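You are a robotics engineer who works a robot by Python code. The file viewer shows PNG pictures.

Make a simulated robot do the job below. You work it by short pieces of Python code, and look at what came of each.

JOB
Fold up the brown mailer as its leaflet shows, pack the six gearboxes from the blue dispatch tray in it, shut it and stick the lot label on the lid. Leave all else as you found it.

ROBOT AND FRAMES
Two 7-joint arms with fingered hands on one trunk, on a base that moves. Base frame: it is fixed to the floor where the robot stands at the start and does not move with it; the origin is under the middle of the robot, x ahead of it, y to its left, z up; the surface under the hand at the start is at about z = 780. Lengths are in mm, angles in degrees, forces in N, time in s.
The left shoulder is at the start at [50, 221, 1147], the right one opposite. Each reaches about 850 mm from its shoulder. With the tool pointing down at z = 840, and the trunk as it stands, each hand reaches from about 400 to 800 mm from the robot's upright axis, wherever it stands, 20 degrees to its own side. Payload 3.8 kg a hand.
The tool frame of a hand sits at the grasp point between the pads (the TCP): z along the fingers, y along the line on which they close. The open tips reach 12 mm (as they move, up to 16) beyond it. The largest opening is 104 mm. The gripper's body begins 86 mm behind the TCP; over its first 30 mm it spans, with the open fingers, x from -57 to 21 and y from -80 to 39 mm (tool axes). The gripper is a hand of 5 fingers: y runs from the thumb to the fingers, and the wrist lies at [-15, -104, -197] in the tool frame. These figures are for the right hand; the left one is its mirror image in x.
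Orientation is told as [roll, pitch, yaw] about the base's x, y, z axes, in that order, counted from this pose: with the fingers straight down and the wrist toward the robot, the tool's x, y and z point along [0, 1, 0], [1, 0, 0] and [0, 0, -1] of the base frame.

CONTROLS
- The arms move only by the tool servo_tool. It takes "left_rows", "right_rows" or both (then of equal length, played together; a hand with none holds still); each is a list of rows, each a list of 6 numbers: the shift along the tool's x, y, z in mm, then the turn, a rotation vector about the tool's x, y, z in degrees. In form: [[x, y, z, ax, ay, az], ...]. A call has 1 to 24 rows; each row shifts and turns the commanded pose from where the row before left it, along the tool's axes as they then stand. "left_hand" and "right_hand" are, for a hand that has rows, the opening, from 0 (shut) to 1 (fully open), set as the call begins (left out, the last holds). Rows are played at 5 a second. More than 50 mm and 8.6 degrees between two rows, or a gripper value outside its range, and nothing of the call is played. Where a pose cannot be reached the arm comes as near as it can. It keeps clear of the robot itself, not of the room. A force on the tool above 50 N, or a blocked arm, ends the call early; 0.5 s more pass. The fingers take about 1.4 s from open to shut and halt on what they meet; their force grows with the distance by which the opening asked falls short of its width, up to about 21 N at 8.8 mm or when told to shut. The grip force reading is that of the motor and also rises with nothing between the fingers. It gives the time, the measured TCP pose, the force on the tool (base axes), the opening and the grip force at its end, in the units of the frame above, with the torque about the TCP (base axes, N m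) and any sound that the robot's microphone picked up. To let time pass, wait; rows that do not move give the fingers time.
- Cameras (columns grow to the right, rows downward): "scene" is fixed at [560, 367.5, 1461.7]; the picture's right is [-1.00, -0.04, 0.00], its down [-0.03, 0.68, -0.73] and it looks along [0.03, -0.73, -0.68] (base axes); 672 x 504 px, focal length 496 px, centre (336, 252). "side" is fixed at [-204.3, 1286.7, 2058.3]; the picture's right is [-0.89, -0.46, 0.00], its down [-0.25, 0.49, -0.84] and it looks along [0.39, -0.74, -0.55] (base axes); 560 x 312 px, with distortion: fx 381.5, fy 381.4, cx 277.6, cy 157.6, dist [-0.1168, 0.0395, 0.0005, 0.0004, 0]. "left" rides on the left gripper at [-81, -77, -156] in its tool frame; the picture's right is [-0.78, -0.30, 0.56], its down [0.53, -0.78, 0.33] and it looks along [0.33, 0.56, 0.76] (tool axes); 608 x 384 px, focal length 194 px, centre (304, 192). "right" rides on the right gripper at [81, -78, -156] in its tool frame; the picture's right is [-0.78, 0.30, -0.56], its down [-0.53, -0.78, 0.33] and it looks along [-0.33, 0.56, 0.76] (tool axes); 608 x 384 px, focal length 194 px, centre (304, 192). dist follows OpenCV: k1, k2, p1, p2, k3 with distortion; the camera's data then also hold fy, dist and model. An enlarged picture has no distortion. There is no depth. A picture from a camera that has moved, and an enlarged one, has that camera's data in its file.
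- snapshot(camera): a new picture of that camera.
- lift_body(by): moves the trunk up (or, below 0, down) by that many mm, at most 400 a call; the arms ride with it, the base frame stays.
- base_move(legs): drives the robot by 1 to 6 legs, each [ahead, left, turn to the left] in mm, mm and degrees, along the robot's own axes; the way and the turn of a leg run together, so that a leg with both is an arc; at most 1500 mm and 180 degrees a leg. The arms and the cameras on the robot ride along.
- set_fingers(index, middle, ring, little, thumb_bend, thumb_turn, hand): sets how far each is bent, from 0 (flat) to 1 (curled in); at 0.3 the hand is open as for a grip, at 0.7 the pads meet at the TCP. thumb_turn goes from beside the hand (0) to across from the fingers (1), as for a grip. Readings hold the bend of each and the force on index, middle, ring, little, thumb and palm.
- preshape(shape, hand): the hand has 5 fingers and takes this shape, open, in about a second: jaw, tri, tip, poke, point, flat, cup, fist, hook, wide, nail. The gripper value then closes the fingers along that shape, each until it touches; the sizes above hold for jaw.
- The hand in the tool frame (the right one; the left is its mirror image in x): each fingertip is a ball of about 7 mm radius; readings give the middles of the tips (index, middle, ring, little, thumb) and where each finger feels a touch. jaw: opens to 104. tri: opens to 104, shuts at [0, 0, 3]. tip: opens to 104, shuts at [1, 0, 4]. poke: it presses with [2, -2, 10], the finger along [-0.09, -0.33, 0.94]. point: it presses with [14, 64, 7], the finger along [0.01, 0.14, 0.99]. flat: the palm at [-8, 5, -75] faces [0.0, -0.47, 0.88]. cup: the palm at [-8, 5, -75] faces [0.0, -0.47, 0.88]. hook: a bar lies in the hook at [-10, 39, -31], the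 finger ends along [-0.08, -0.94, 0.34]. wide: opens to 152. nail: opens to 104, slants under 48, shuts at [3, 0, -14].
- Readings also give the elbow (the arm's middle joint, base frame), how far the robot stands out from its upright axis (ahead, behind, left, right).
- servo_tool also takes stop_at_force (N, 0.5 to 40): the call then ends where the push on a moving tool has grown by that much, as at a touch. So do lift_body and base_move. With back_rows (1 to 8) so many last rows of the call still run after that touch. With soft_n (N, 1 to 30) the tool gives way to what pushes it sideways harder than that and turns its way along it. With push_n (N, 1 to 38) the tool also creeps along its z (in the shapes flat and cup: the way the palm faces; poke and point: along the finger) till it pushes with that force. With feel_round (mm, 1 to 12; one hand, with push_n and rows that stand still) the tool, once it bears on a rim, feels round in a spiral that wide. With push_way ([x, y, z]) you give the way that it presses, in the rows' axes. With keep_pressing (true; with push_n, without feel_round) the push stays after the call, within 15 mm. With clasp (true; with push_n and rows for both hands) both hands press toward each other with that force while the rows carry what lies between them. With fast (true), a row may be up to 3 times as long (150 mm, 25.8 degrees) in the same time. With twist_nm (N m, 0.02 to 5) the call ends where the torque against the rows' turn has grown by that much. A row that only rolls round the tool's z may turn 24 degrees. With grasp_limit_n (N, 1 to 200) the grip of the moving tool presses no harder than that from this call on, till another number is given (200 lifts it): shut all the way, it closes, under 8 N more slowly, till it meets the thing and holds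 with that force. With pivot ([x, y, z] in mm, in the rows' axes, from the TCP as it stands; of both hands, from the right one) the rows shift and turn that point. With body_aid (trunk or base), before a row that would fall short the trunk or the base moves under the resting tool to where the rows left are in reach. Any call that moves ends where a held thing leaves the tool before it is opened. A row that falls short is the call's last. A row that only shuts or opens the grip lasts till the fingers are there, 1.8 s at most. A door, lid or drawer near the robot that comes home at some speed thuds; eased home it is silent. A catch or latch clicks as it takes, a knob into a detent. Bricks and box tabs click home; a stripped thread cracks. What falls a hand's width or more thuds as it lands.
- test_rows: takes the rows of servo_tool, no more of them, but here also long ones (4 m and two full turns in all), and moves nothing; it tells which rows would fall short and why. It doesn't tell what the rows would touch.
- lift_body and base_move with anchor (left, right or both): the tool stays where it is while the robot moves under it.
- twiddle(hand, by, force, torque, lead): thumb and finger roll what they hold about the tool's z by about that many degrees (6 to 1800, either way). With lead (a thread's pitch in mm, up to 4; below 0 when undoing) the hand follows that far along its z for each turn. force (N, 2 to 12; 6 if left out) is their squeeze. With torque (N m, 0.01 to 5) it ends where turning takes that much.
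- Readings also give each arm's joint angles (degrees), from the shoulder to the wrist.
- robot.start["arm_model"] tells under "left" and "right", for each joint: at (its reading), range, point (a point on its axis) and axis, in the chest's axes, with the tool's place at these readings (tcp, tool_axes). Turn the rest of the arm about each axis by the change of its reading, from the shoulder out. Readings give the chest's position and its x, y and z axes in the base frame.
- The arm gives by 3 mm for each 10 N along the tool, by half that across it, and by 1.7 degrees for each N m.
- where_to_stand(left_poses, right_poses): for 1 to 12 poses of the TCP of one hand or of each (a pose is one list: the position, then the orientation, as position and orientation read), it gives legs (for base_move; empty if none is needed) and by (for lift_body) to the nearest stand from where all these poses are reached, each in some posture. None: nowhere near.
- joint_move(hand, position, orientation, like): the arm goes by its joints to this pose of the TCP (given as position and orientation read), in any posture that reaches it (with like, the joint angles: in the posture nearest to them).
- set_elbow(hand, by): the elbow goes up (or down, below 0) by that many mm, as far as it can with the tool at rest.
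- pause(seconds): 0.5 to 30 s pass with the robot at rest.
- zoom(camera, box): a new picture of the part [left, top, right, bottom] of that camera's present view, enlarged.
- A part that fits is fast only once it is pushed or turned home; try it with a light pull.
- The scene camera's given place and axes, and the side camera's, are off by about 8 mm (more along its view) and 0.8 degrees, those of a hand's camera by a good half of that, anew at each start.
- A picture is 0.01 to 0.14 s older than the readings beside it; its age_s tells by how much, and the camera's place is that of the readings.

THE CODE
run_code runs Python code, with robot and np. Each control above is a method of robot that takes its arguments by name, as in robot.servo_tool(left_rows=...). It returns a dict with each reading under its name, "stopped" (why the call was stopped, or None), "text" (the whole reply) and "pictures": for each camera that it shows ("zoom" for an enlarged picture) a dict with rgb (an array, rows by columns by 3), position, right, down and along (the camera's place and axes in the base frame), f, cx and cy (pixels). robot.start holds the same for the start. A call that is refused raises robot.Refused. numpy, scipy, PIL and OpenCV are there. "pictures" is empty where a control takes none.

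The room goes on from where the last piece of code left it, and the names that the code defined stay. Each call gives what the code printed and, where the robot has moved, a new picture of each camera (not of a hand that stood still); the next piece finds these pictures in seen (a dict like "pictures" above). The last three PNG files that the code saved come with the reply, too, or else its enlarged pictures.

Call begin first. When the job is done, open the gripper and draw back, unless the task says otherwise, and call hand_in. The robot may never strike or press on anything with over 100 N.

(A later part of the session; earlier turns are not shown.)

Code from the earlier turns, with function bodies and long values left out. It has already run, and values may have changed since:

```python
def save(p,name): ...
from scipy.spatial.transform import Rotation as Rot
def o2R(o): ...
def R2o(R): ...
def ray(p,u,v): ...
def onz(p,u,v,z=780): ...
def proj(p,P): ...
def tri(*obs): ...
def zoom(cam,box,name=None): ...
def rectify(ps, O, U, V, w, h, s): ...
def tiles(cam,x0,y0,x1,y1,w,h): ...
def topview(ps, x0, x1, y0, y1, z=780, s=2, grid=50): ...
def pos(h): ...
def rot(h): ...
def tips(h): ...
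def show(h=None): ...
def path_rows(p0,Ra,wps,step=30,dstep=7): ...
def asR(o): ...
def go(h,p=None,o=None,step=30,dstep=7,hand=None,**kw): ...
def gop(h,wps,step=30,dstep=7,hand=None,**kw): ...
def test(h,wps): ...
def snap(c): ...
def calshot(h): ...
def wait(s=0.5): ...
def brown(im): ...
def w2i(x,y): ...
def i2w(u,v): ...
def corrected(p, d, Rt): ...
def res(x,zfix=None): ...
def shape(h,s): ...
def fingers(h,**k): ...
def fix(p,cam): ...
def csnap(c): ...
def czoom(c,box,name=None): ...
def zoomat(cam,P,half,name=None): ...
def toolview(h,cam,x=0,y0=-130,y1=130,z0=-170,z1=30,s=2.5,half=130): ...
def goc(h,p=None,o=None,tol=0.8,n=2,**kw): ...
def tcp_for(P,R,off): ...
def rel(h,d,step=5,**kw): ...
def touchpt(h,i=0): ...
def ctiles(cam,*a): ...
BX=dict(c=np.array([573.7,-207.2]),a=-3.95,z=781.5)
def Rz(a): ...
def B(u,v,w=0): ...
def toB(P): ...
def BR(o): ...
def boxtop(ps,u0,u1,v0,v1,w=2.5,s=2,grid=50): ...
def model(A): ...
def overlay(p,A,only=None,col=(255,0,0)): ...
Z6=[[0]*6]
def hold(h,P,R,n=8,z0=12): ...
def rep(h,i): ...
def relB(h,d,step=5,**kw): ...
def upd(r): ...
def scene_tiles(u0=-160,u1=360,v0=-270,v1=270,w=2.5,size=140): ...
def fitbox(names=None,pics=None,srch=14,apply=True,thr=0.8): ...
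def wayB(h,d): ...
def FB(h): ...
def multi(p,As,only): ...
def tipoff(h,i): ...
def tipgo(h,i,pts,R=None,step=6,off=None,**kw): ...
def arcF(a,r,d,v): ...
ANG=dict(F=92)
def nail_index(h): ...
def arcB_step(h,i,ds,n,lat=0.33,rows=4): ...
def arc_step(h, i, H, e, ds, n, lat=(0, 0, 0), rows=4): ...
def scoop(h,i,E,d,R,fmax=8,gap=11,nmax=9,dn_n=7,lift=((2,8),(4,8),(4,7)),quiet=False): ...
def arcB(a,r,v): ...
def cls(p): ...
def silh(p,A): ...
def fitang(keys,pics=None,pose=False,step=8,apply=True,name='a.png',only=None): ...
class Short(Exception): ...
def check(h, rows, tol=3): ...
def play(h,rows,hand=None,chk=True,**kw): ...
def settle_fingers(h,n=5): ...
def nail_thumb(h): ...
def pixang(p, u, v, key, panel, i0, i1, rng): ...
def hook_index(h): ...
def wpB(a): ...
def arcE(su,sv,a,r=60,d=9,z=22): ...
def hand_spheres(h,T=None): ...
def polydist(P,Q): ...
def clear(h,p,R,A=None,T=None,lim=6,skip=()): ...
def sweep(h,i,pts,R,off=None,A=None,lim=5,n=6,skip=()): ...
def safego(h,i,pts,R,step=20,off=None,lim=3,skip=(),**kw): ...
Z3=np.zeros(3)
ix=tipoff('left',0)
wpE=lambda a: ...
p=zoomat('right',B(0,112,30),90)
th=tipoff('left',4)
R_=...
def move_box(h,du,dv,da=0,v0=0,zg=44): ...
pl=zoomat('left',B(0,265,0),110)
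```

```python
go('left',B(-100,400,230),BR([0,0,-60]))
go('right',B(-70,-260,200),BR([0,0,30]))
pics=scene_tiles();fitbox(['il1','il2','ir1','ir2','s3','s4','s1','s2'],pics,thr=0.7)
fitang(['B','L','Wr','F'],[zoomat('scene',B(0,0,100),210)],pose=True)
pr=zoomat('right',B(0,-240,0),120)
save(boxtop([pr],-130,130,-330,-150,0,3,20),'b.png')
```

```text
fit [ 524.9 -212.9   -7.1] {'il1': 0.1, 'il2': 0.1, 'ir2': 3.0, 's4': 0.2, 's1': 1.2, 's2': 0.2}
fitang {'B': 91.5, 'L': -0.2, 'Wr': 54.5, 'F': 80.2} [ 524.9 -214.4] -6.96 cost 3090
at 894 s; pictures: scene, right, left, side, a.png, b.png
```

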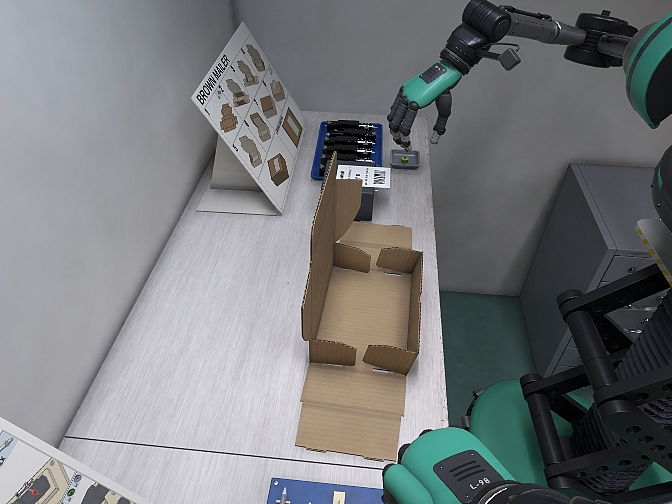

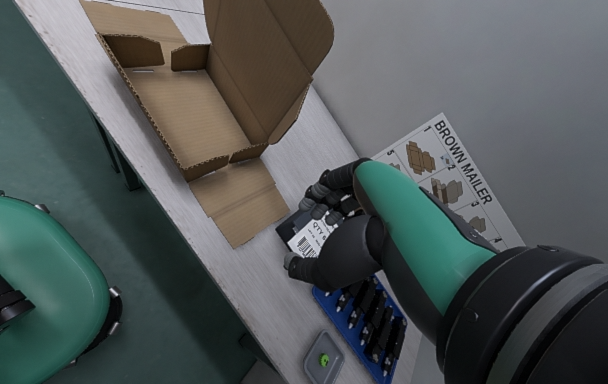

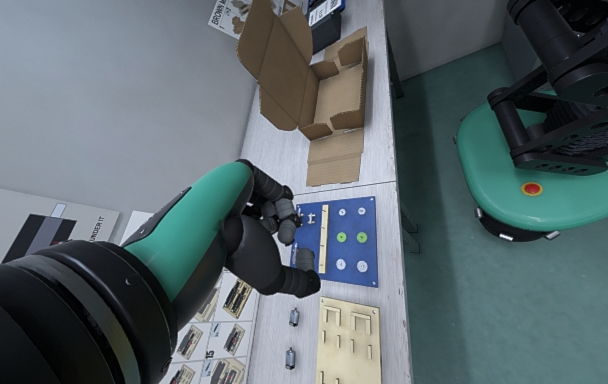

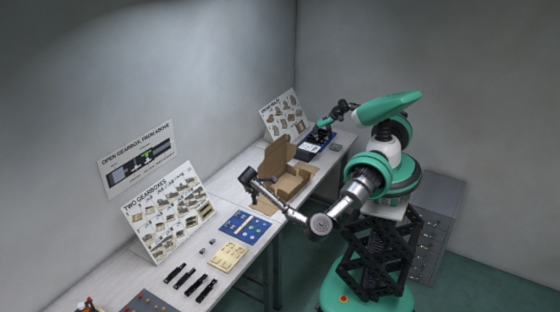

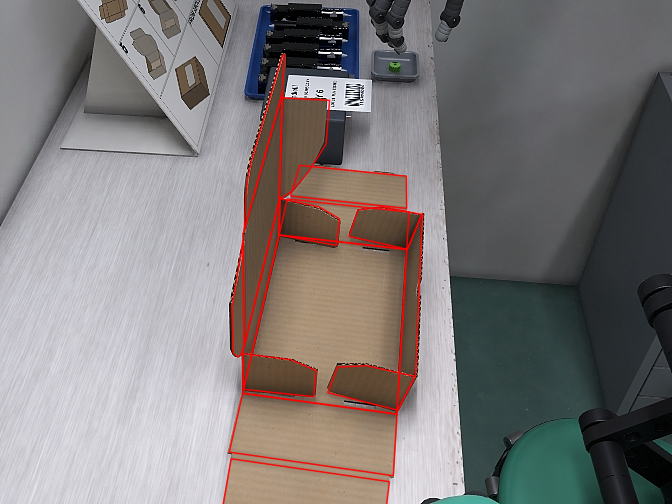

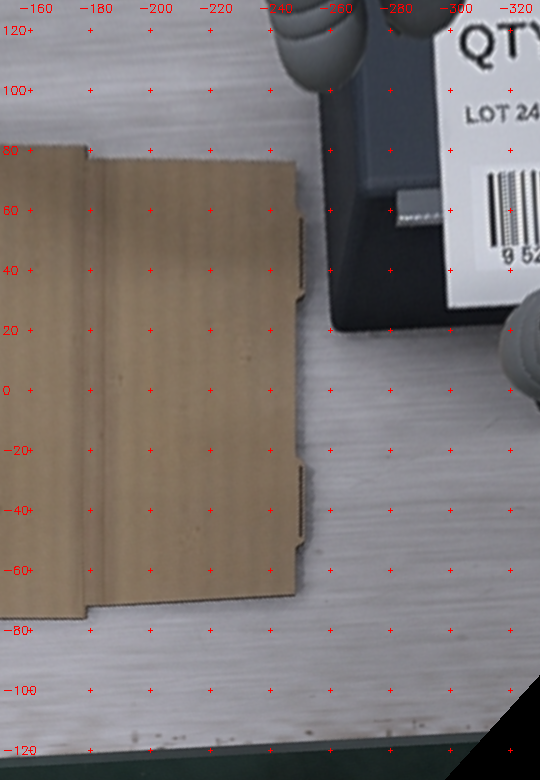

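```python
BX['c']=np.array([525.5,-213.0]);BX['a']=-7.0;ANG.update(F=82)
def hold_base(h,u=-14,v=45,yaw=45,n=20,op=0.5):
    s=1 if h=='right' else -1;Rh=BR([0,0,s*yaw]);play(h,Z6*2,hand=op)
    safego(h,0,[(u-10,-s*v,130),(u,-s*v,60)],Rh,20,Z3)
    goc(h,B(u,-s*v,25),Rh,n=1);rel(h,[0,0,-18],2,stop_at_force=2);play(h,Z6*5,push_n=n,keep_pressing=True);show(h)
hold_base('right',n=22)
th=tipoff('left',4);Rs=BR([0,0,-100])
safego('left',4,[(-20,290,120),(-10,262,45)],Rs,20,th)
pl=zoomat('left',B(0,250,0),80)
save(boxtop([pl],-100,100,200,320,2.5,4,20),'a.png')
```

```text
R p [ 509.4 -256.2  795. ] o [ 0.1 -0.1 37.8] F [-0.4 -1.  22.8] w 52.3 ff [3.4, 5.9, 0.1, 0.0, 13.7, 0.1] t 903.4
at 908 s; pictures: scene, right, left, side, a.png
```

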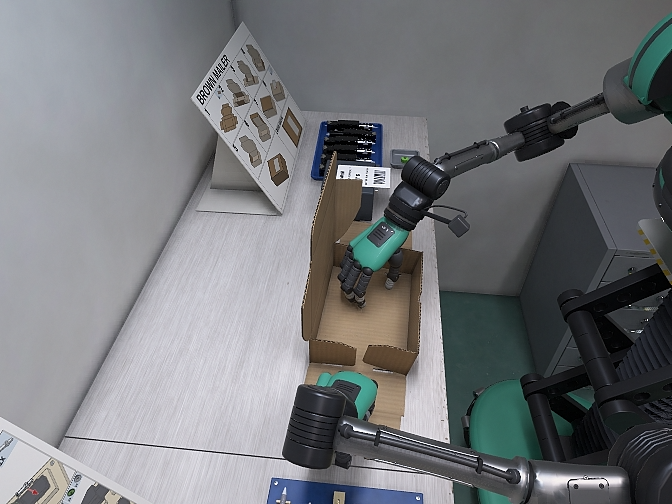

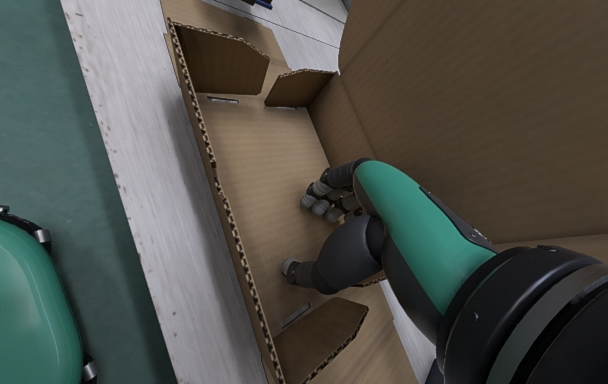

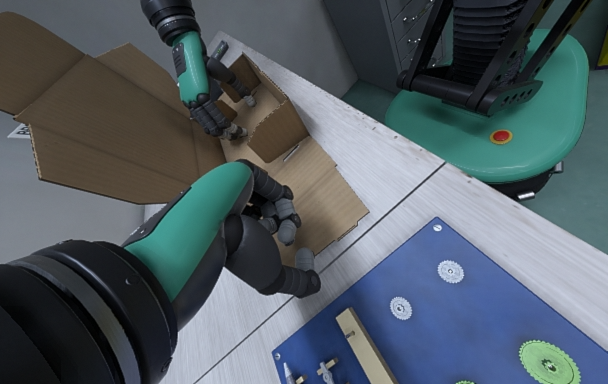

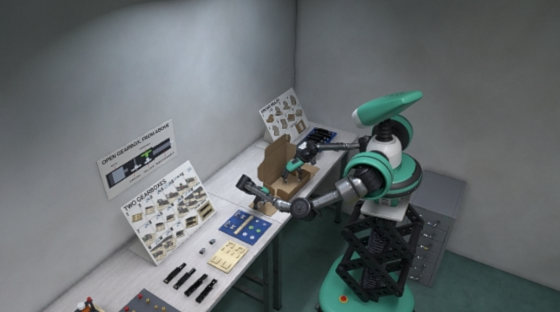

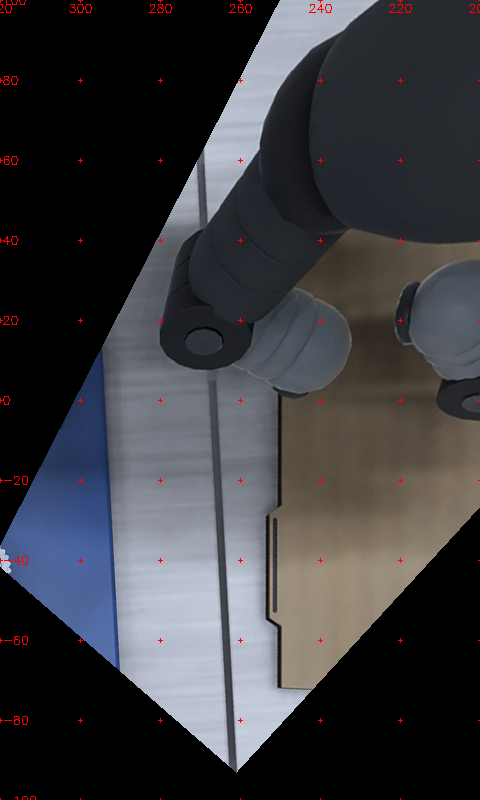

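```python
scoop('left',4,(-8,250),(0,-1),Rs,fmax=9,gap=10,dn_n=6,lift=((2,7),(4,6),(4,5)))
for k,(ds,n) in enumerate([(8,4.5),(10,4),(12,3.5),(12,3)]):
    a=arc_step('left',4,(0,115,1.5),(0,1),ds,n,rows=4)
    if a is None: break
rep('left',4)
zoomat('left',tips('left')[4],70,'a.png');
```

```text
adv -7.9 z 7.0 touch [-2.6 -0.5] Fd 0.8 Fz 5.4 ff 6.0
  adv -7.8 z 7.7 touch [-3.5  0. ] Fd 2.3 Fz 6.4 ff 6.4
  adv -7.3 z 8.8 touch [-0.6  0.9] Fd 3.4 Fz 4.3 ff 6.4
  adv -6.5 z 8.2 touch [-0.4  1.6] Fd 5.6 Fz 6.3 ff 8.6
  adv -6.8 z 7.3 touch [-1.4  0.2] Fd 7.3 Fz 5.1 ff 10.8
  adv -7.2 z 8.1 touch [-1.7 -0.8] Fd 9.0 Fz 8.0 ff 14.8
  adv -4.6 z 9.5 touch [0.1 1.3] Fd 11.3 Fz 5.9 ff 14.7
  adv -4.5 z 9.8 touch [0.2 1.6] Fd 9.7 Fz 4.1 ff 11.9
  adv -5.7 z 10.8 touch [-0.9  2.8] Fd 5.3 Fz -0.2 ff 5.8
  adv -6.1 z 14.7 touch [-1.2  7.4] Fd 5.3 Fz 0.3 ff 5.7
ang 2 r 136.3 Ft -0.1 [ -3.5 251.2   7.4] [0.0, 0.0, 0.0, 0.0, 5.7, 0.0]
ang 6 r 136.5 Ft -0.4 [ -3.3 250.8  15. ] [0.1, 0.0, 0.0, 0.0, 5.0, 0.1]
ang 10 r 134.9 Ft 0.1 [ -2.3 247.7  25.7] [0.0, 0.0, 0.1, 0.0, 3.8, 0.0]
ang 15 r 134.8 Ft 0.8 [ -4.4 245.1  36.9] [0.0, 0.0, 0.0, 0.0, 3.7, 0.1]
l tip [ -5.6 244.8  58.6] touch None F [-0.5 -0.3 -0.1] ff [0.0, 0.0, 0.0, 0.1, 0.0, 0.0]
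at 927 s; pictures: scene, left, side, a.png
```

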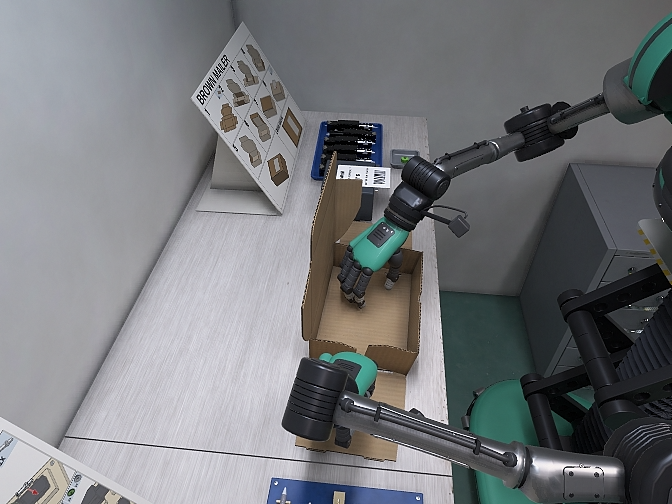

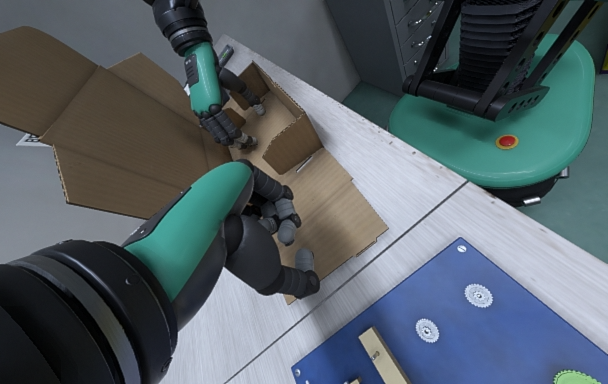

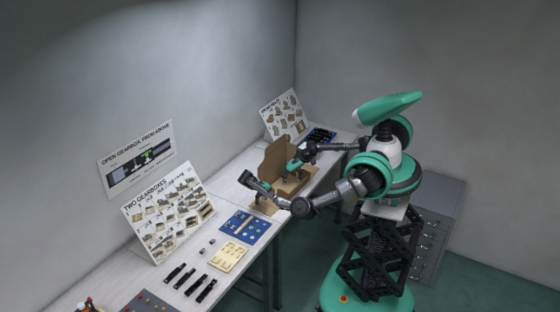

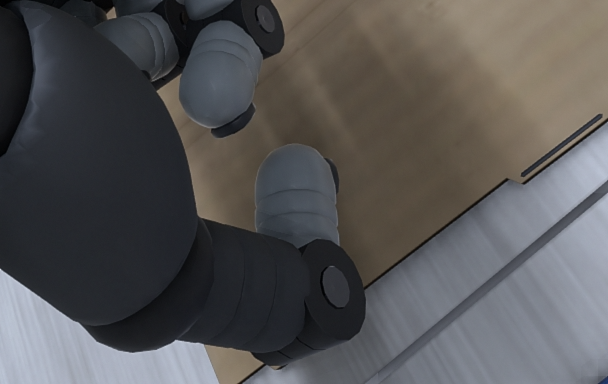

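```python
Rs=BR([0,9,-100])
tipgo('left',4,[(-8,264,45)],Rs,15,th)
fitbox(['il1','il2','ir1','ir2','s3','s4','s1','s2'],thr=0.7,apply=False)
scoop('left',4,(-8,250),(0,-1),Rs,fmax=13,gap=10,dn_n=11,lift=((2,9),(4,7),(5,5),(6,4)))
rep('left',4)
relB('left',[0,0,0.01],1,push_n=1,push_way=wayB('left',[0,-1,0]));play('left',Z6*5,push_n=1,push_way=wayB('left',[0,-1,0]));rep('left',4)
zoomat('left',tips('left')[4],60,'a.png');
```

```text
fit [ 525.1 -213.    -7.1] {'il1': 0.1, 'il2': 0.1, 's2': 0.1}
  adv -8.7 z 8.2 touch [-4.6  0.1] Fd 1.2 Fz 8.4 ff 10.8
  adv -8.4 z 9.7 touch [-3.9 -0.2] Fd 2.5 Fz 11.0 ff 11.1
  adv -5.9 z 10.8 touch [-1.5 -0.5] Fd 3.2 Fz 11.7 ff 11.0
  adv -4.6 z 10.2 touch [-1.1  1. ] Fd 5.2 Fz 11.3 ff 11.7
  adv -5.8 z 9.0 touch [-2.3  1.2] Fd 6.4 Fz 11.1 ff 12.8
  adv -6.2 z 8.8 touch [-1.5 -0.4] Fd 8.6 Fz 12.5 ff 15.2
  adv -5.6 z 9.1 touch [-1.9  0.3] Fd 9.8 Fz 11.2 ff 15.8
  adv -3.7 z 10.8 touch [-0.7  1.8] Fd 12.8 Fz 10.4 ff 17.6
  adv -4.3 z 9.2 touch [-1.6  1.4] Fd 13.4 Fz 11.4 ff 19.4
  adv -4.6 z 9.2 touch [-0.8  1.6] Fd 10.7 Fz 8.5 ff 15.2
  adv -4.3 z 10.1 touch [-1.2  2.2] Fd 7.4 Fz -0.2 ff 7.5
  adv -4.4 z 14.3 touch [0.3 6.4] Fd 4.7 Fz 0.1 ff 5.6
  adv -2.5 z 21.3 touch [ 0.1 12.8] Fd 4.9 Fz -0.5 ff 5.3
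l tip [ -5.3 252.5  21.3] touch [ -3.3 249.9  12.8] F [ 0.2  4.9 -0.5] ff [0.0, 0.0, 0.1, 0.0, 5.3, 0.1] 
l tip [ -5.5 253.7  21.9] touch [ -3.4 250.8  12.5] F [ 0.3  2.6 -0.6] ff [0.0, 0.1, 0.0, 0.1, 2.5, 0.1]
at 947 s; pictures: scene, left, side, a.png
```

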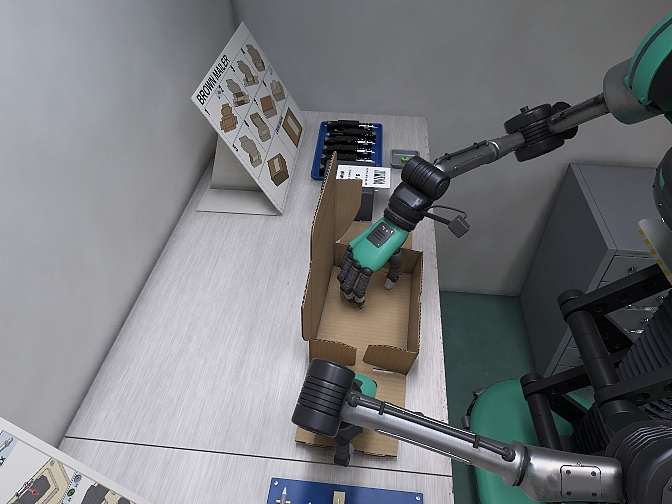

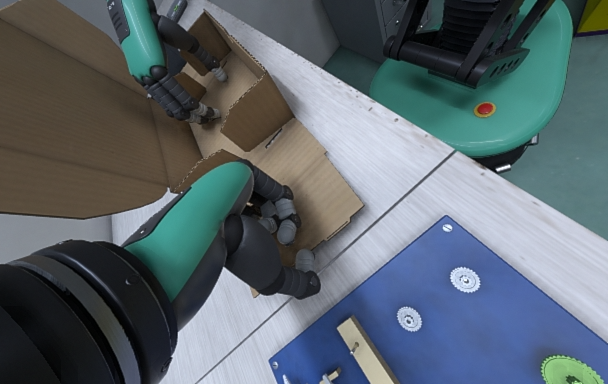

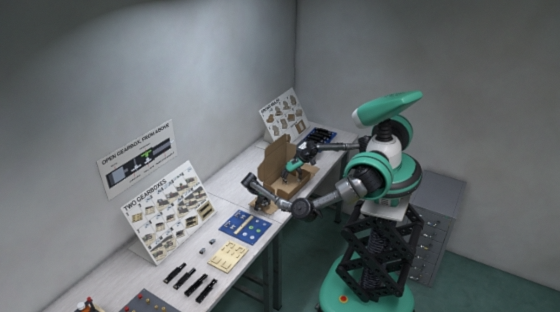

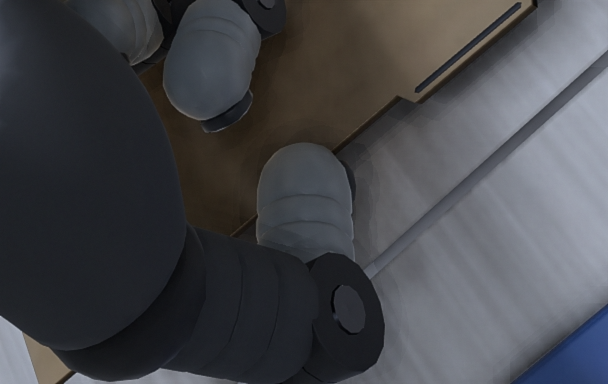

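```python
relB('left',[0,0,-10],3,push_n=1.5,push_way=wayB('left',[0,-1,0]));relB('left',[0,6,3],3);relB('left',[0,4,30],10)
Rs=BR([0,-15,-90])
goc('left',tcp_for(B(-35,267,20),Rs,th),Rs,n=1);rep('left',4)
def tilt_grip(h,v0):
    R_=BR([0,0,0]);rel(h,[0,0,100],20)
    safego(h,0,[(-80,v0,115)],R_,20,Z3);play(h,Z6*2,hand=0.4)
    goc(h,B(-80,v0,44),R_,n=1,step=15)
    play(h,Z6*3,hand=0.0,grasp_limit_n=8);show(h)
def tilt(h,a):
    H=B(78,0,0);p0,Ra=pos(h),rot(h);ax=Rz(BX['a'])[:,1];wps=[]
    for t in np.linspace(0,a,5)[1:]:
        Q=Rot.from_rotvec(np.radians(t)*ax).as_matrix();wps.append((H+Q@(p0-H),Q@Ra))
    gop(h,wps,6,2);show(h)
tilt_grip('right',15);tilt('right',13)
zoomat('left',tips('left')[4],110,'a.png');
```

```text
l tip [-33.7 266.5  20.2] touch None F [ 0.3 -0.6  0. ] ff [0.0, 0.1, 0.0, 0.0, 0.0, 0.0] 
R p [ 447.6 -188.4  823.9] o [-0.1  0.2 -6.9] F [ 0.6 -0.3  0.2] w 0.9 ff [2.2, 2.6, 2.0, 0.0, 6.7, 0.1] t 962.4 
R p [ 461.5 -189.9  859.7] o [ 0.4 13.  -7. ] F [-0.7 -0.1 -0.6] w 0.9 ff [2.6, 2.5, 1.7, 0.0, 6.8, 0.1] t 964.5
at 965 s; pictures: scene, right, left, side, a.png
```

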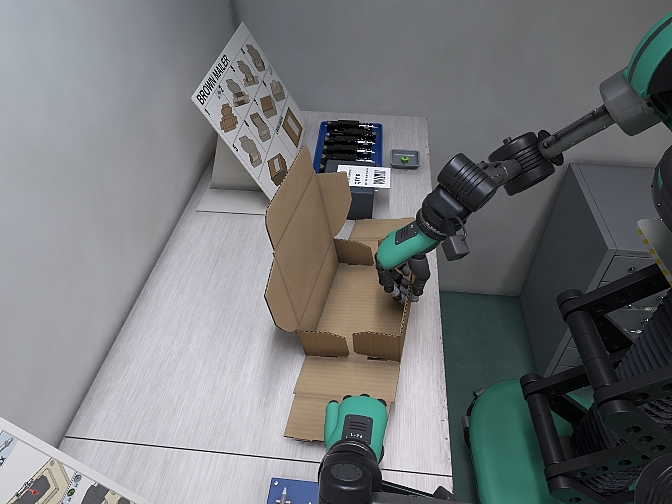

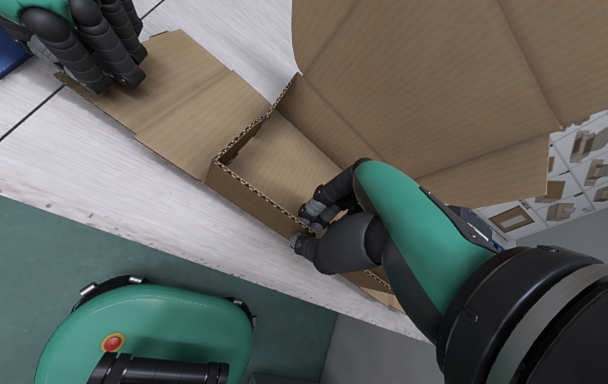

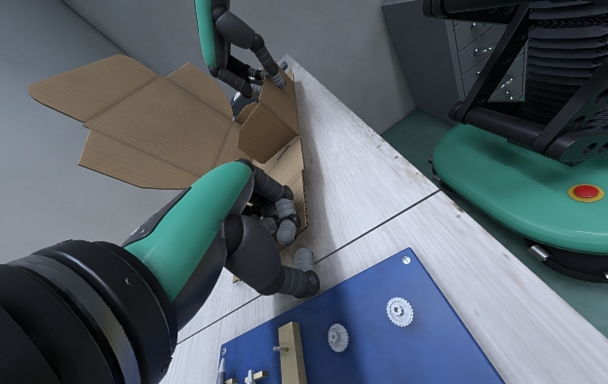

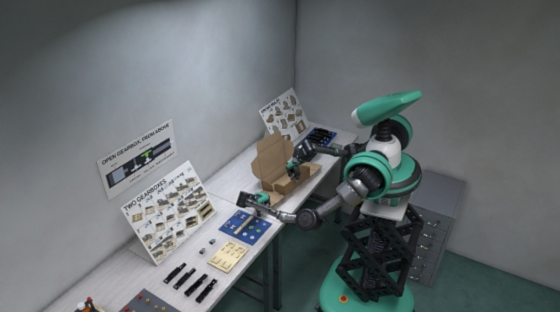

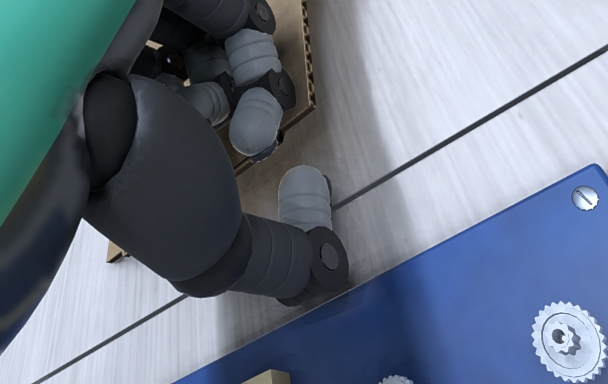

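```python
tipgo('left',4,[(-28,262,14),(-28,240,14)],Rs,4,th);rep('left',4)
tilt('right',-13);rep('left',4)
play('right',Z6*3,hand=0.4,grasp_limit_n=200);rel('right',[0,0,65],15);rep('left',4)
hold_base('right',n=20);rep('left',4)
fitbox(['s1','s2','s3','s4','ir1','ir2'],thr=0.7,apply=False)
zoomat('left',tips('left')[4],110,'a.png');
```

```text
l tip [-26.8 240.7  15. ] touch None F [-1.  -0.4  1.7] ff [1.5, 0.1, 0.0, 0.0, 0.2, 0.0] 
R p [ 447.5 -188.3  825.2] o [ 0.2  0.1 -6.6] F [0.4 3.1 2.7] w 0.3 ff [2.1, 2.3, 2.2, 0.0, 6.7, 0.0] t 969.7 
l tip [-26.9 241.   14.6] touch [-27.  238.9  20.9] F [ 0.   0.7 -0.8] ff [0.1, 0.0, 0.1, 0.1, 0.5, 0.0] 
l tip [-26.8 240.6  14.7] touch [-26.7 238.3  20.8] F [ 1.3 -0.1 -0.3] ff [0.0, 0.0, 0.0, 0.1, 0.4, 0.0] 
R p [ 508.5 -257.4  794.7] o [-0.1 -0.3 38. ] F [-0.4 -0.9 20.1] w 52.5 ff [0.6, 3.7, 0.0, 0.0, 16.5, 0.1] t 982.4 
l tip [-27.4 241.1  15.2] touch [-27.7 239.2  22.3] F [-0.3  0.3 -0.8] ff [0.0, 0.0, 0.0, 0.1, 0.7, 0.0] 
fitbox: too few ['s1']
at 982 s; pictures: scene, right, left, side, a.png
```

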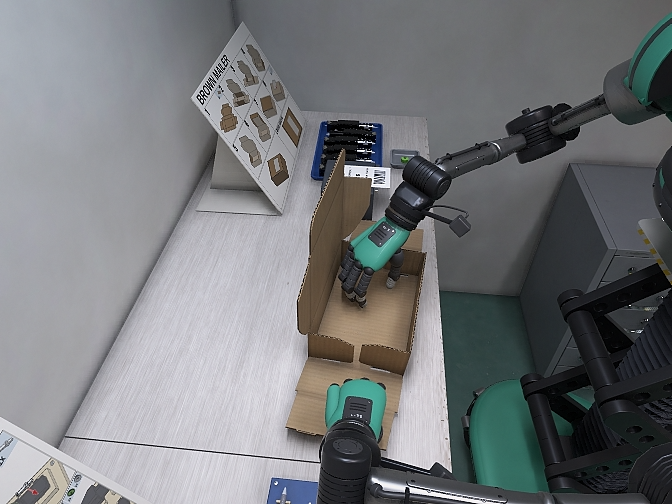

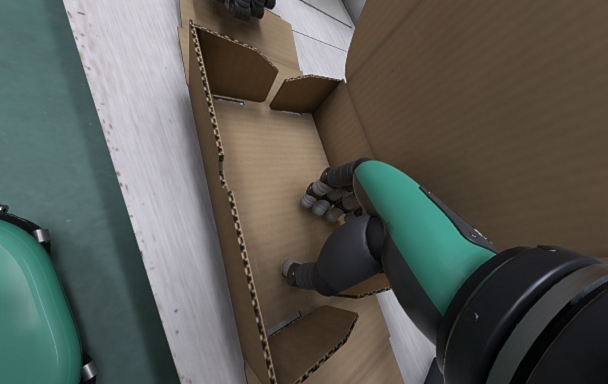

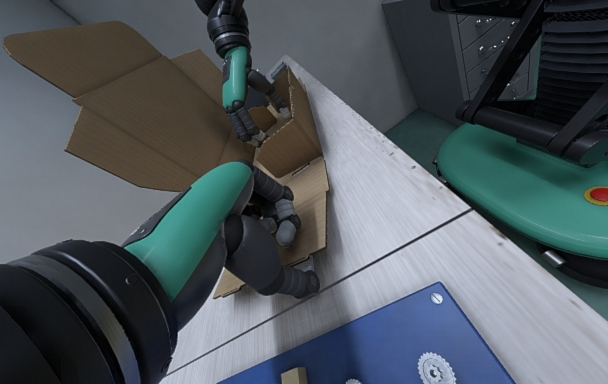

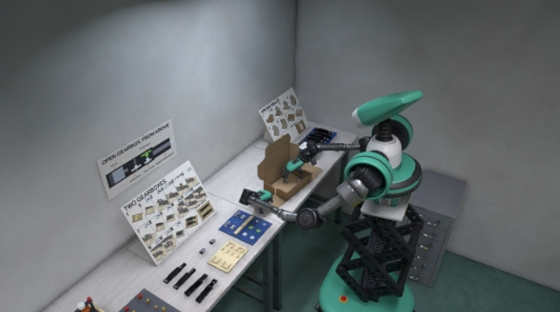

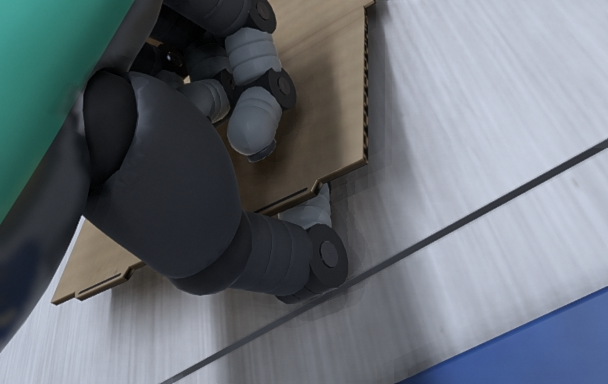

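```python
ANG.update(Sl=6,Pl=2,Il=2,F=87,B=92)
fitang(['B','L','F','Sl','Wr'],[zoomat('scene',B(0,0,80),210),csnap('right'),csnap('left')],pose=True,step=4);rep('left',4)
```

```text
fitang {'B': 92.5, 'L': -1.2, 'F': 85.6, 'Sl': 7.2, 'Wr': 54.9} [ 520.8 -218.5] -11.42 cost 3551
l tip [-42.3 244.6  15.2] touch [-42.4 242.7  22.3] F [-0.4  0.2 -0.8] ff [0.0, 0.0, 0.0, 0.1, 0.7, 0.0]
at 982 s; pictures: a.png
```

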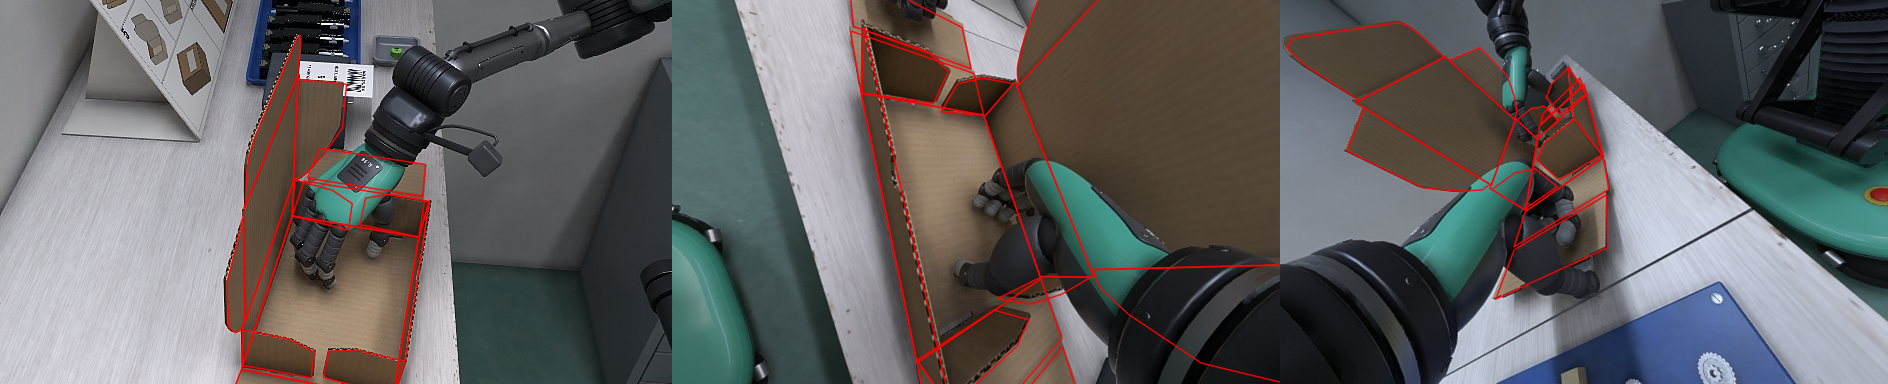

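```python
def arcS(s,a,r,u): a=np.radians(a);return (u,s*(115+r*np.cos(a)),1.5+r*np.sin(a))
wpS=lambda a:(arcS(1,a,124,-40+20*min(1,a/60)),BR([0,-15+12*min(1,a/50),-86]))
for seg in ([8,14,20,27,34],[41,48,55,62,69],[76,82,88],[92]):
    tipgo('left',4,[wpS(a) for a in seg],None,6,th);rep('left',4)
    if touchpt('left',4) is None: break
ANG.update(Sl=88,Pl=8,Il=8)
p=zoomat('right',B(0,112,60),130)
save(overlay(p,ANG,['Sl','Il']),'a.png')
```

```text
l tip [-25.9 217.8  70. ] touch [-26.3 213.4  75.5] F [-1.2  0.7 -0.4] ff [0.0, 0.0, 0.0, 0.0, 0.8, 0.0] 
l tip [-17.3 159.1 115.1] touch [-18.6 152.5 115.1] F [-0.   1.  -0.9] ff [0.0, 0.0, 0.0, 0.0, 1.1, 0.0] 
l tip [-17.9 120.6 125.5] touch [-17.8 113.4 124.2] F [-0.2 -0.1 -0.9] ff [0.0, 0.0, 0.0, 0.0, 0.9, 0.2] 
l tip [-18.3 110.3 125.2] touch [-16.7 104.5 118.6] F [0.5 1.4 0.7] ff [0.0, 0.0, 0.1, 0.0, 1.3, 0.1]
at 993 s; pictures: scene, left, side, a.png
```

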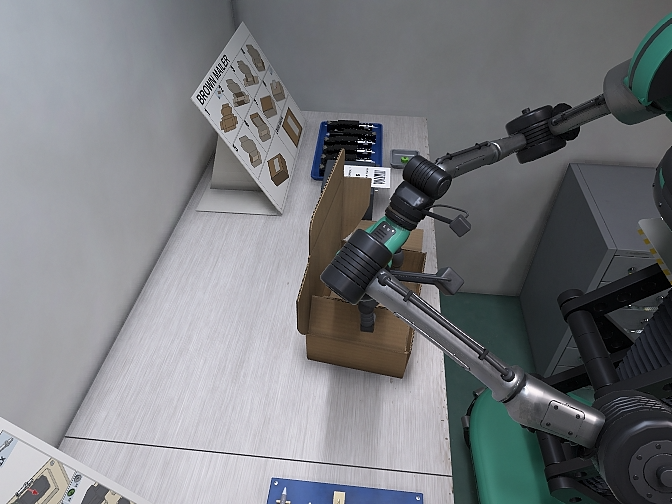

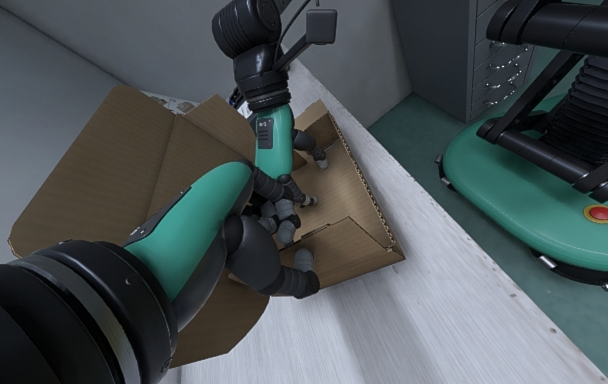

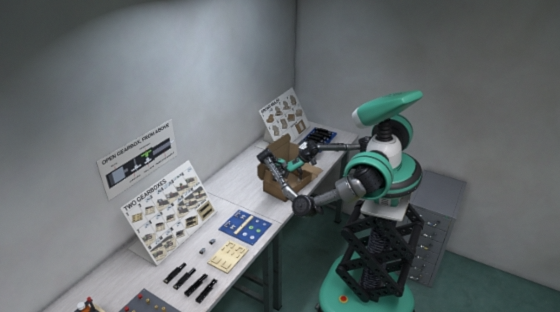

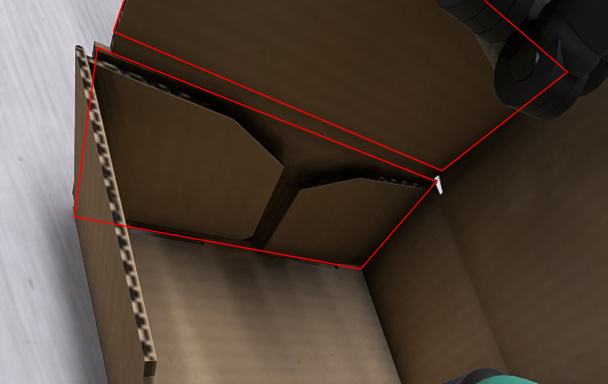

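```python
tipgo('left',4,[wpS(95)],None,3,th);rep('left',4)
wait(30);rep('left',4)
tipgo('left',4,[wpS(a) for a in (88,80,72,64,56)],None,8,th);rep('left',4)
tipgo('left',4,[(-20,215,125),(-30,260,200)],BR([0,0,-70]),15,th)
ANG.update(Sl=70,Pl=3,Il=3)
fitang(['Sl','Il','B','F'],[zoomat('scene',B(0,0,80),210),csnap('right'),csnap('left')],pose=True,step=4);
```

```text
l tip [-19.2 106.4 124. ] touch [-15.2  99.9 116.6] F [-0.4  1.5 -0.4] ff [0.1, 0.0, 0.0, 0.0, 1.7, 0.1] 
l tip [-19.5 105.6 124.7] touch [-15.2  99.6 116. ] F [ 0.2  2.  -0.1] ff [0.1, 0.0, 0.0, 0.1, 1.5, 0.1] 
l tip [-19.4 184.9 104.1] touch None F [0.3 0.6 0.3] ff [0.1, 0.0, 0.0, 0.1, 0.0, 0.0] 
fitang {'Sl': 58.5, 'Il': 7.3, 'B': 92.5, 'F': 85.1} [ 521.5 -217. ] -11.58 cost 6030
at 1029 s; pictures: scene, left, side, a.png
```

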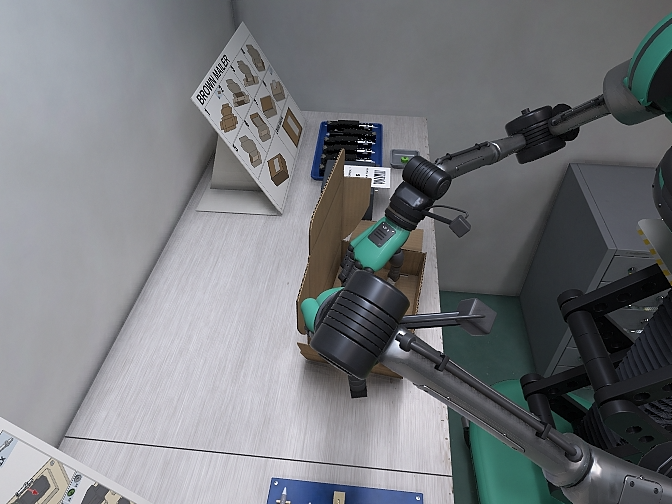

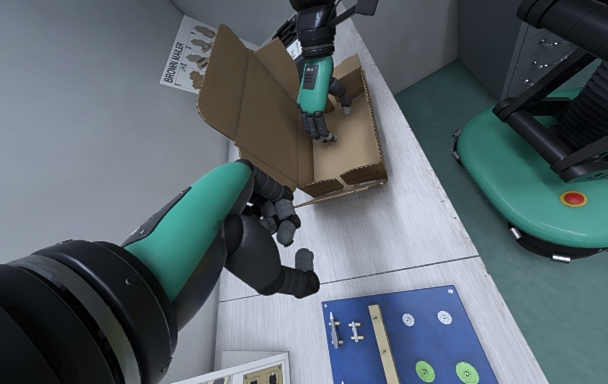

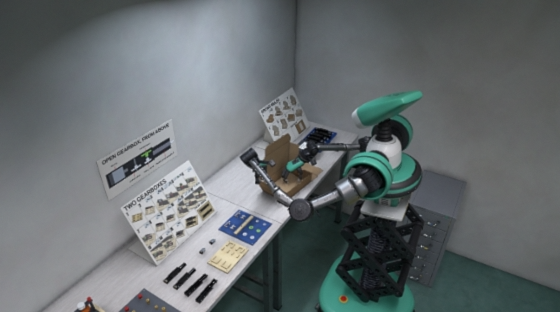

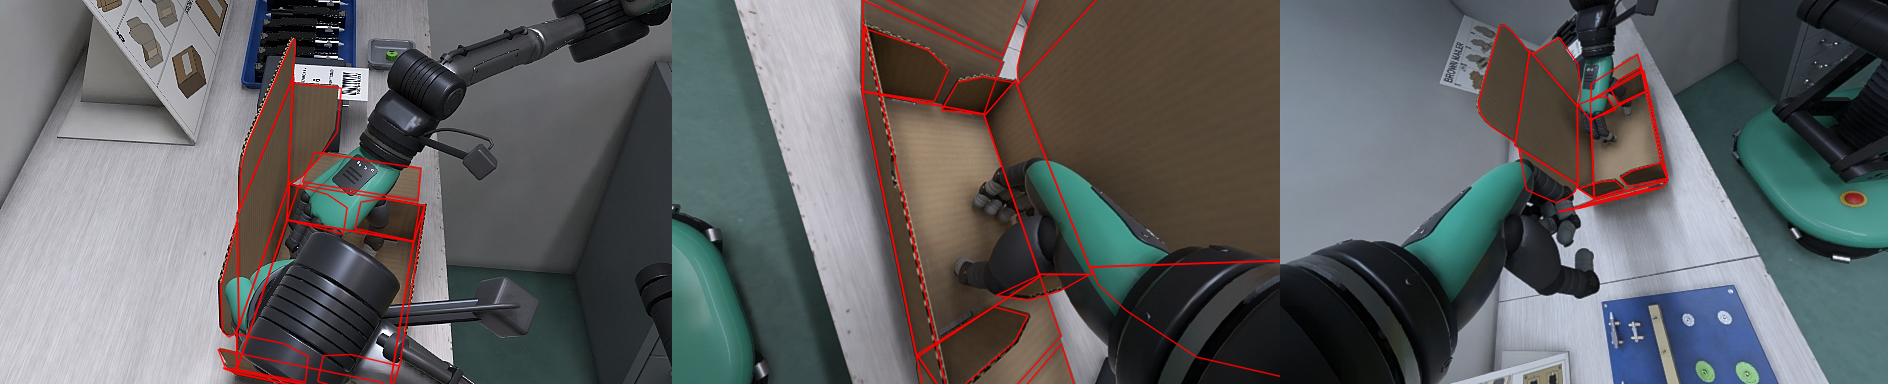

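```python
rel('right',[0,0,110],20);go('right',B(-70,-270,170),BR([0,0,50]))
go('left',B(-110,200,220),BR([0,0,-20]))
shape('left','jaw');settle_fingers('left');play('left',Z6*2,hand=0.4)
fitang(['Sl','Il','B','F'],[zoomat('scene',B(0,0,80),210),csnap('right'),csnap('left')],pose=True,step=2,name=None);
R_=BR([0,0,0]);safego('left',0,[(-110,0,190),(-81,-15,115)],R_,20,Z3)
goc('left',B(-81,-15,44),R_,n=1,step=15)
play('left',Z6*3,hand=0.0,grasp_limit_n=10);show('left')
def carry(h,c1,a1,step=6):
    c0=B(0,0,0);Q=Rz(a1-BX['a']);c1=np.r_[c1,780.]
    gop(h,[(c1+Q@(pos(h)-c0),Q@rot(h))],step,1);show(h);BX['c']=c1[:2];BX['a']=a1
gop('left',[(pos('left')+[0,12,0],None)],4);BX['c']=BX['c']+[0,12]
carry('left',[532,-140],-4.0)
fitang(['Sl','Il','B','F'],[zoomat('scene',B(0,0,80),230),csnap('right'),csnap('left')],pose=True,step=4);
```

```text
fitang {'Sl': 60.5, 'Il': 3.5, 'B': 92.5, 'F': 83.6} [ 523. -218.] -11.42 cost 5262
L p [ 441.4 -217.6  822.6] o [  0.3  -0.1 -11.7] F [ 0.4 -0.5  0.6] w 0.0 ff [6.5, 1.4, 1.5, 0.0, 9.2, 0.0] t 1048.5 
L p [ 450.6 -150.1  824. ] o [ 0.1 -0.1 -4.2] F [ 0.3 -0.9  3.2] w 0.0 ff [7.3, 1.1, 2.8, 0.0, 10.5, 0.1] t 1051.9 
fitang {'Sl': 57.2, 'Il': 10.9, 'B': 92.2, 'F': 82.8} [ 529.5 -143. ] -6.25 cost 4403
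at 1052 s; pictures: scene, right, left, side, a.png
```

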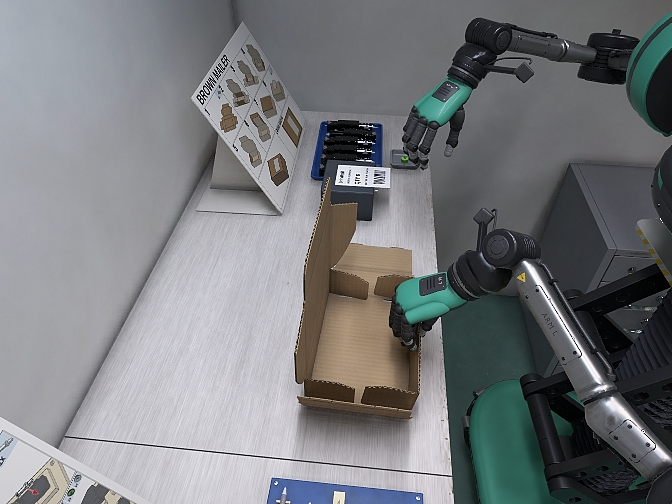

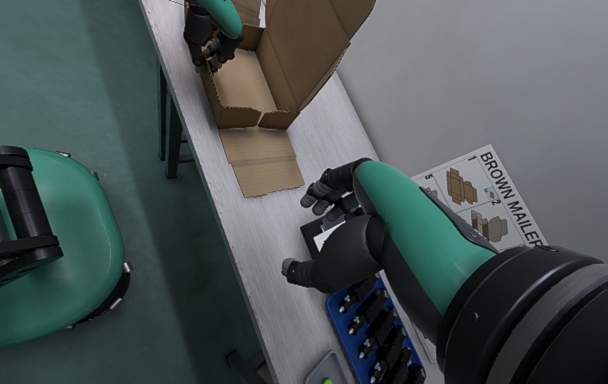

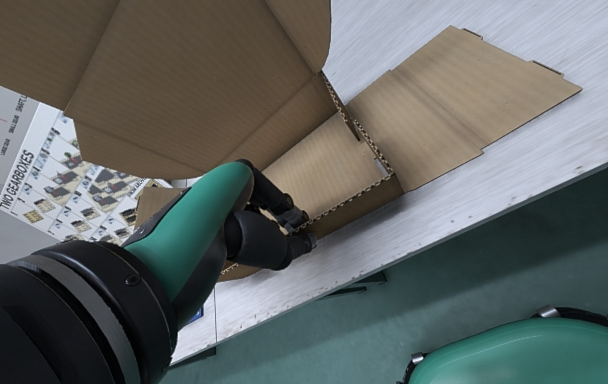

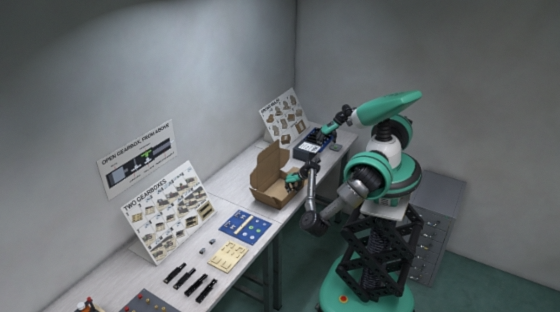

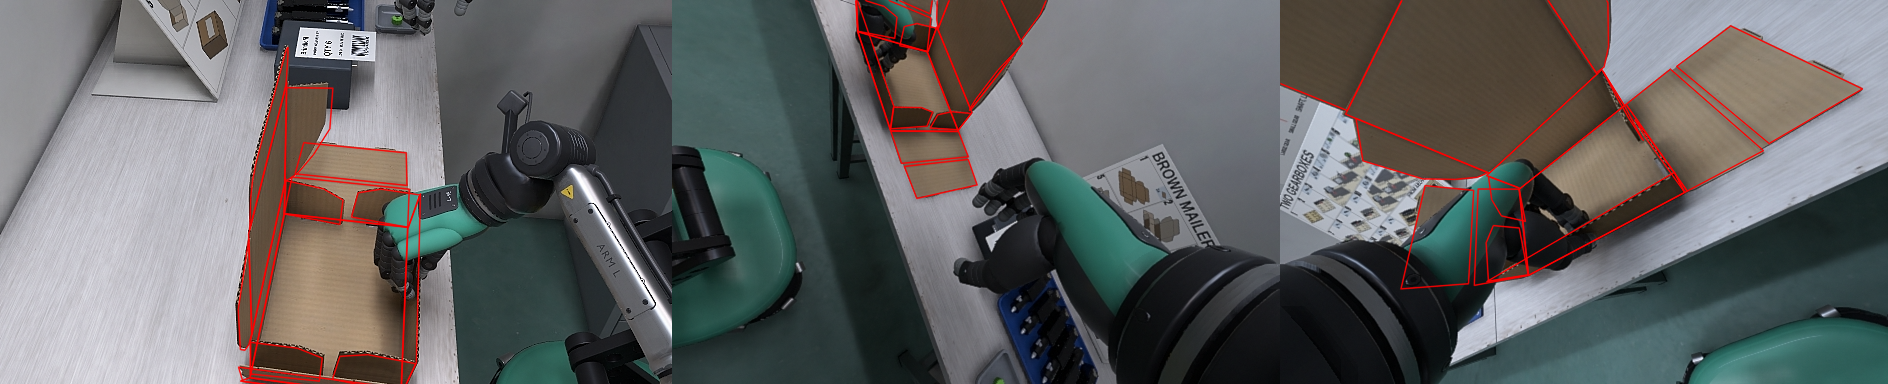

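```python
go('right',[420,-520,1060],[0,0,0])
pa=czoom('scene',[310,150,410,225]);pb=zoomat('right',np.array([545,-520,860.]),75)
save(np.hstack([pa['rgb'][60:444],pb['rgb']]),'a.png')
```

```text
at 1053 s; pictures: scene, right, side, a.png
```

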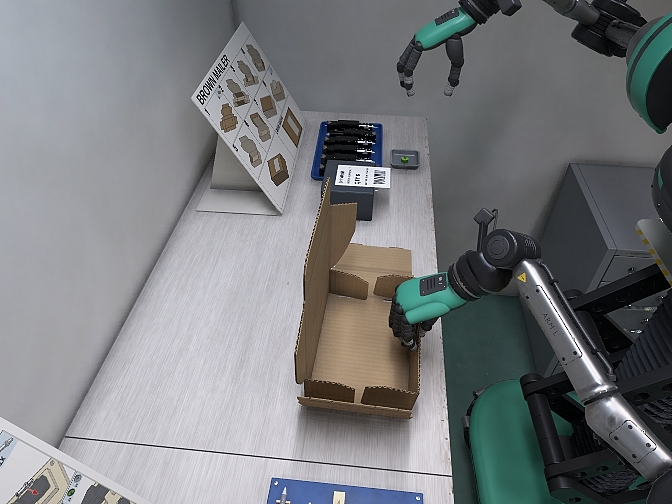

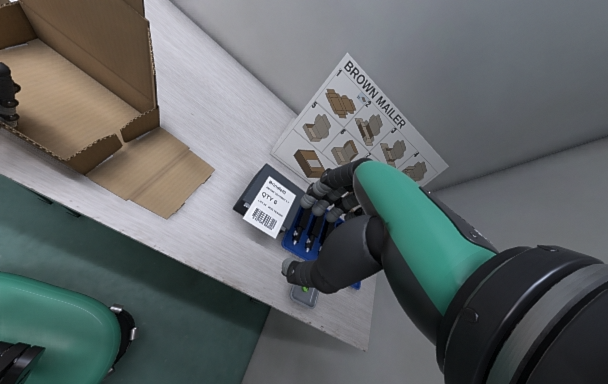

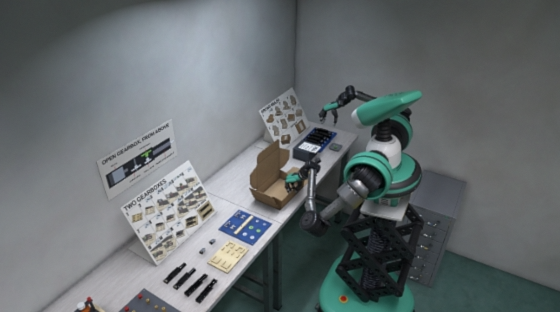

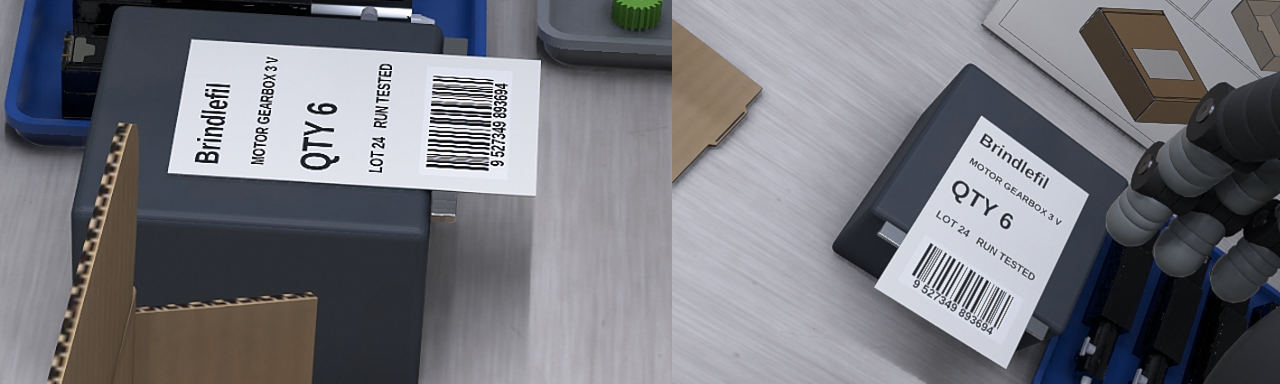

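```python
LAB=[]
for (ua,va),(ub,vb) in [((168,172),(981,116)),((191,40),(1089,196)),((541,60),(1006,367)),((536,195),(875,288))]:
    X,e=tri((pa,ua,va+60),(pb,ub-672,vb));LAB.append(X);print(X,np.round(e,1))
LAB=np.array(LAB)
DISP=(np.array([507,-590,780.]),np.array([622,-472,LAB[:,2].max()+2]))
nail_thumb('right');thr=tipoff('right',4)
for o in([0,-15,90],[0,-12,80],[0,-10,70]):
    R_=BR(o);print(o,clear('right',tcp_for(B(-35,-268,14),R_,thr),R_,lim=25,skip=('Ir','table','Sr')),'|',test('right',[(tcp_for(B(-35,-268,14),R_,thr),R_)])[:60])
```

```text
[ 589.1 -502.8  855.2] [0.7 0.7]
[ 584.1 -579.6  853.7] [0.7 0.7]
[ 470.8 -570.   855.5] [1.2 1.2]
[ 475.6 -495.5  854.9] [0.9 0.9]
[[4.3, -16.3, -38.3], [-8.3, -3.9, -47.6], [-25.1, -7.3, -55.6], [-35.6, -7.4, -62.0], [0.8, -29.9, -15.1]] [0.9, 0.93, 0.95, 0.96, 0.4, 1.0]
[0, -15, 90] thumb/disp:19 wrist/disp:18 | every row is in reach
right fingertips at the last pose, as 
[0, -12, 80] thumb/disp:25 wrist/disp:22 | every row is in reach
right fingertips at the last pose, as 
[0, -10, 70]  | every row is in reach
right fingertips at the last pose, as
at 1061 s; pictures: scene, right, side
```

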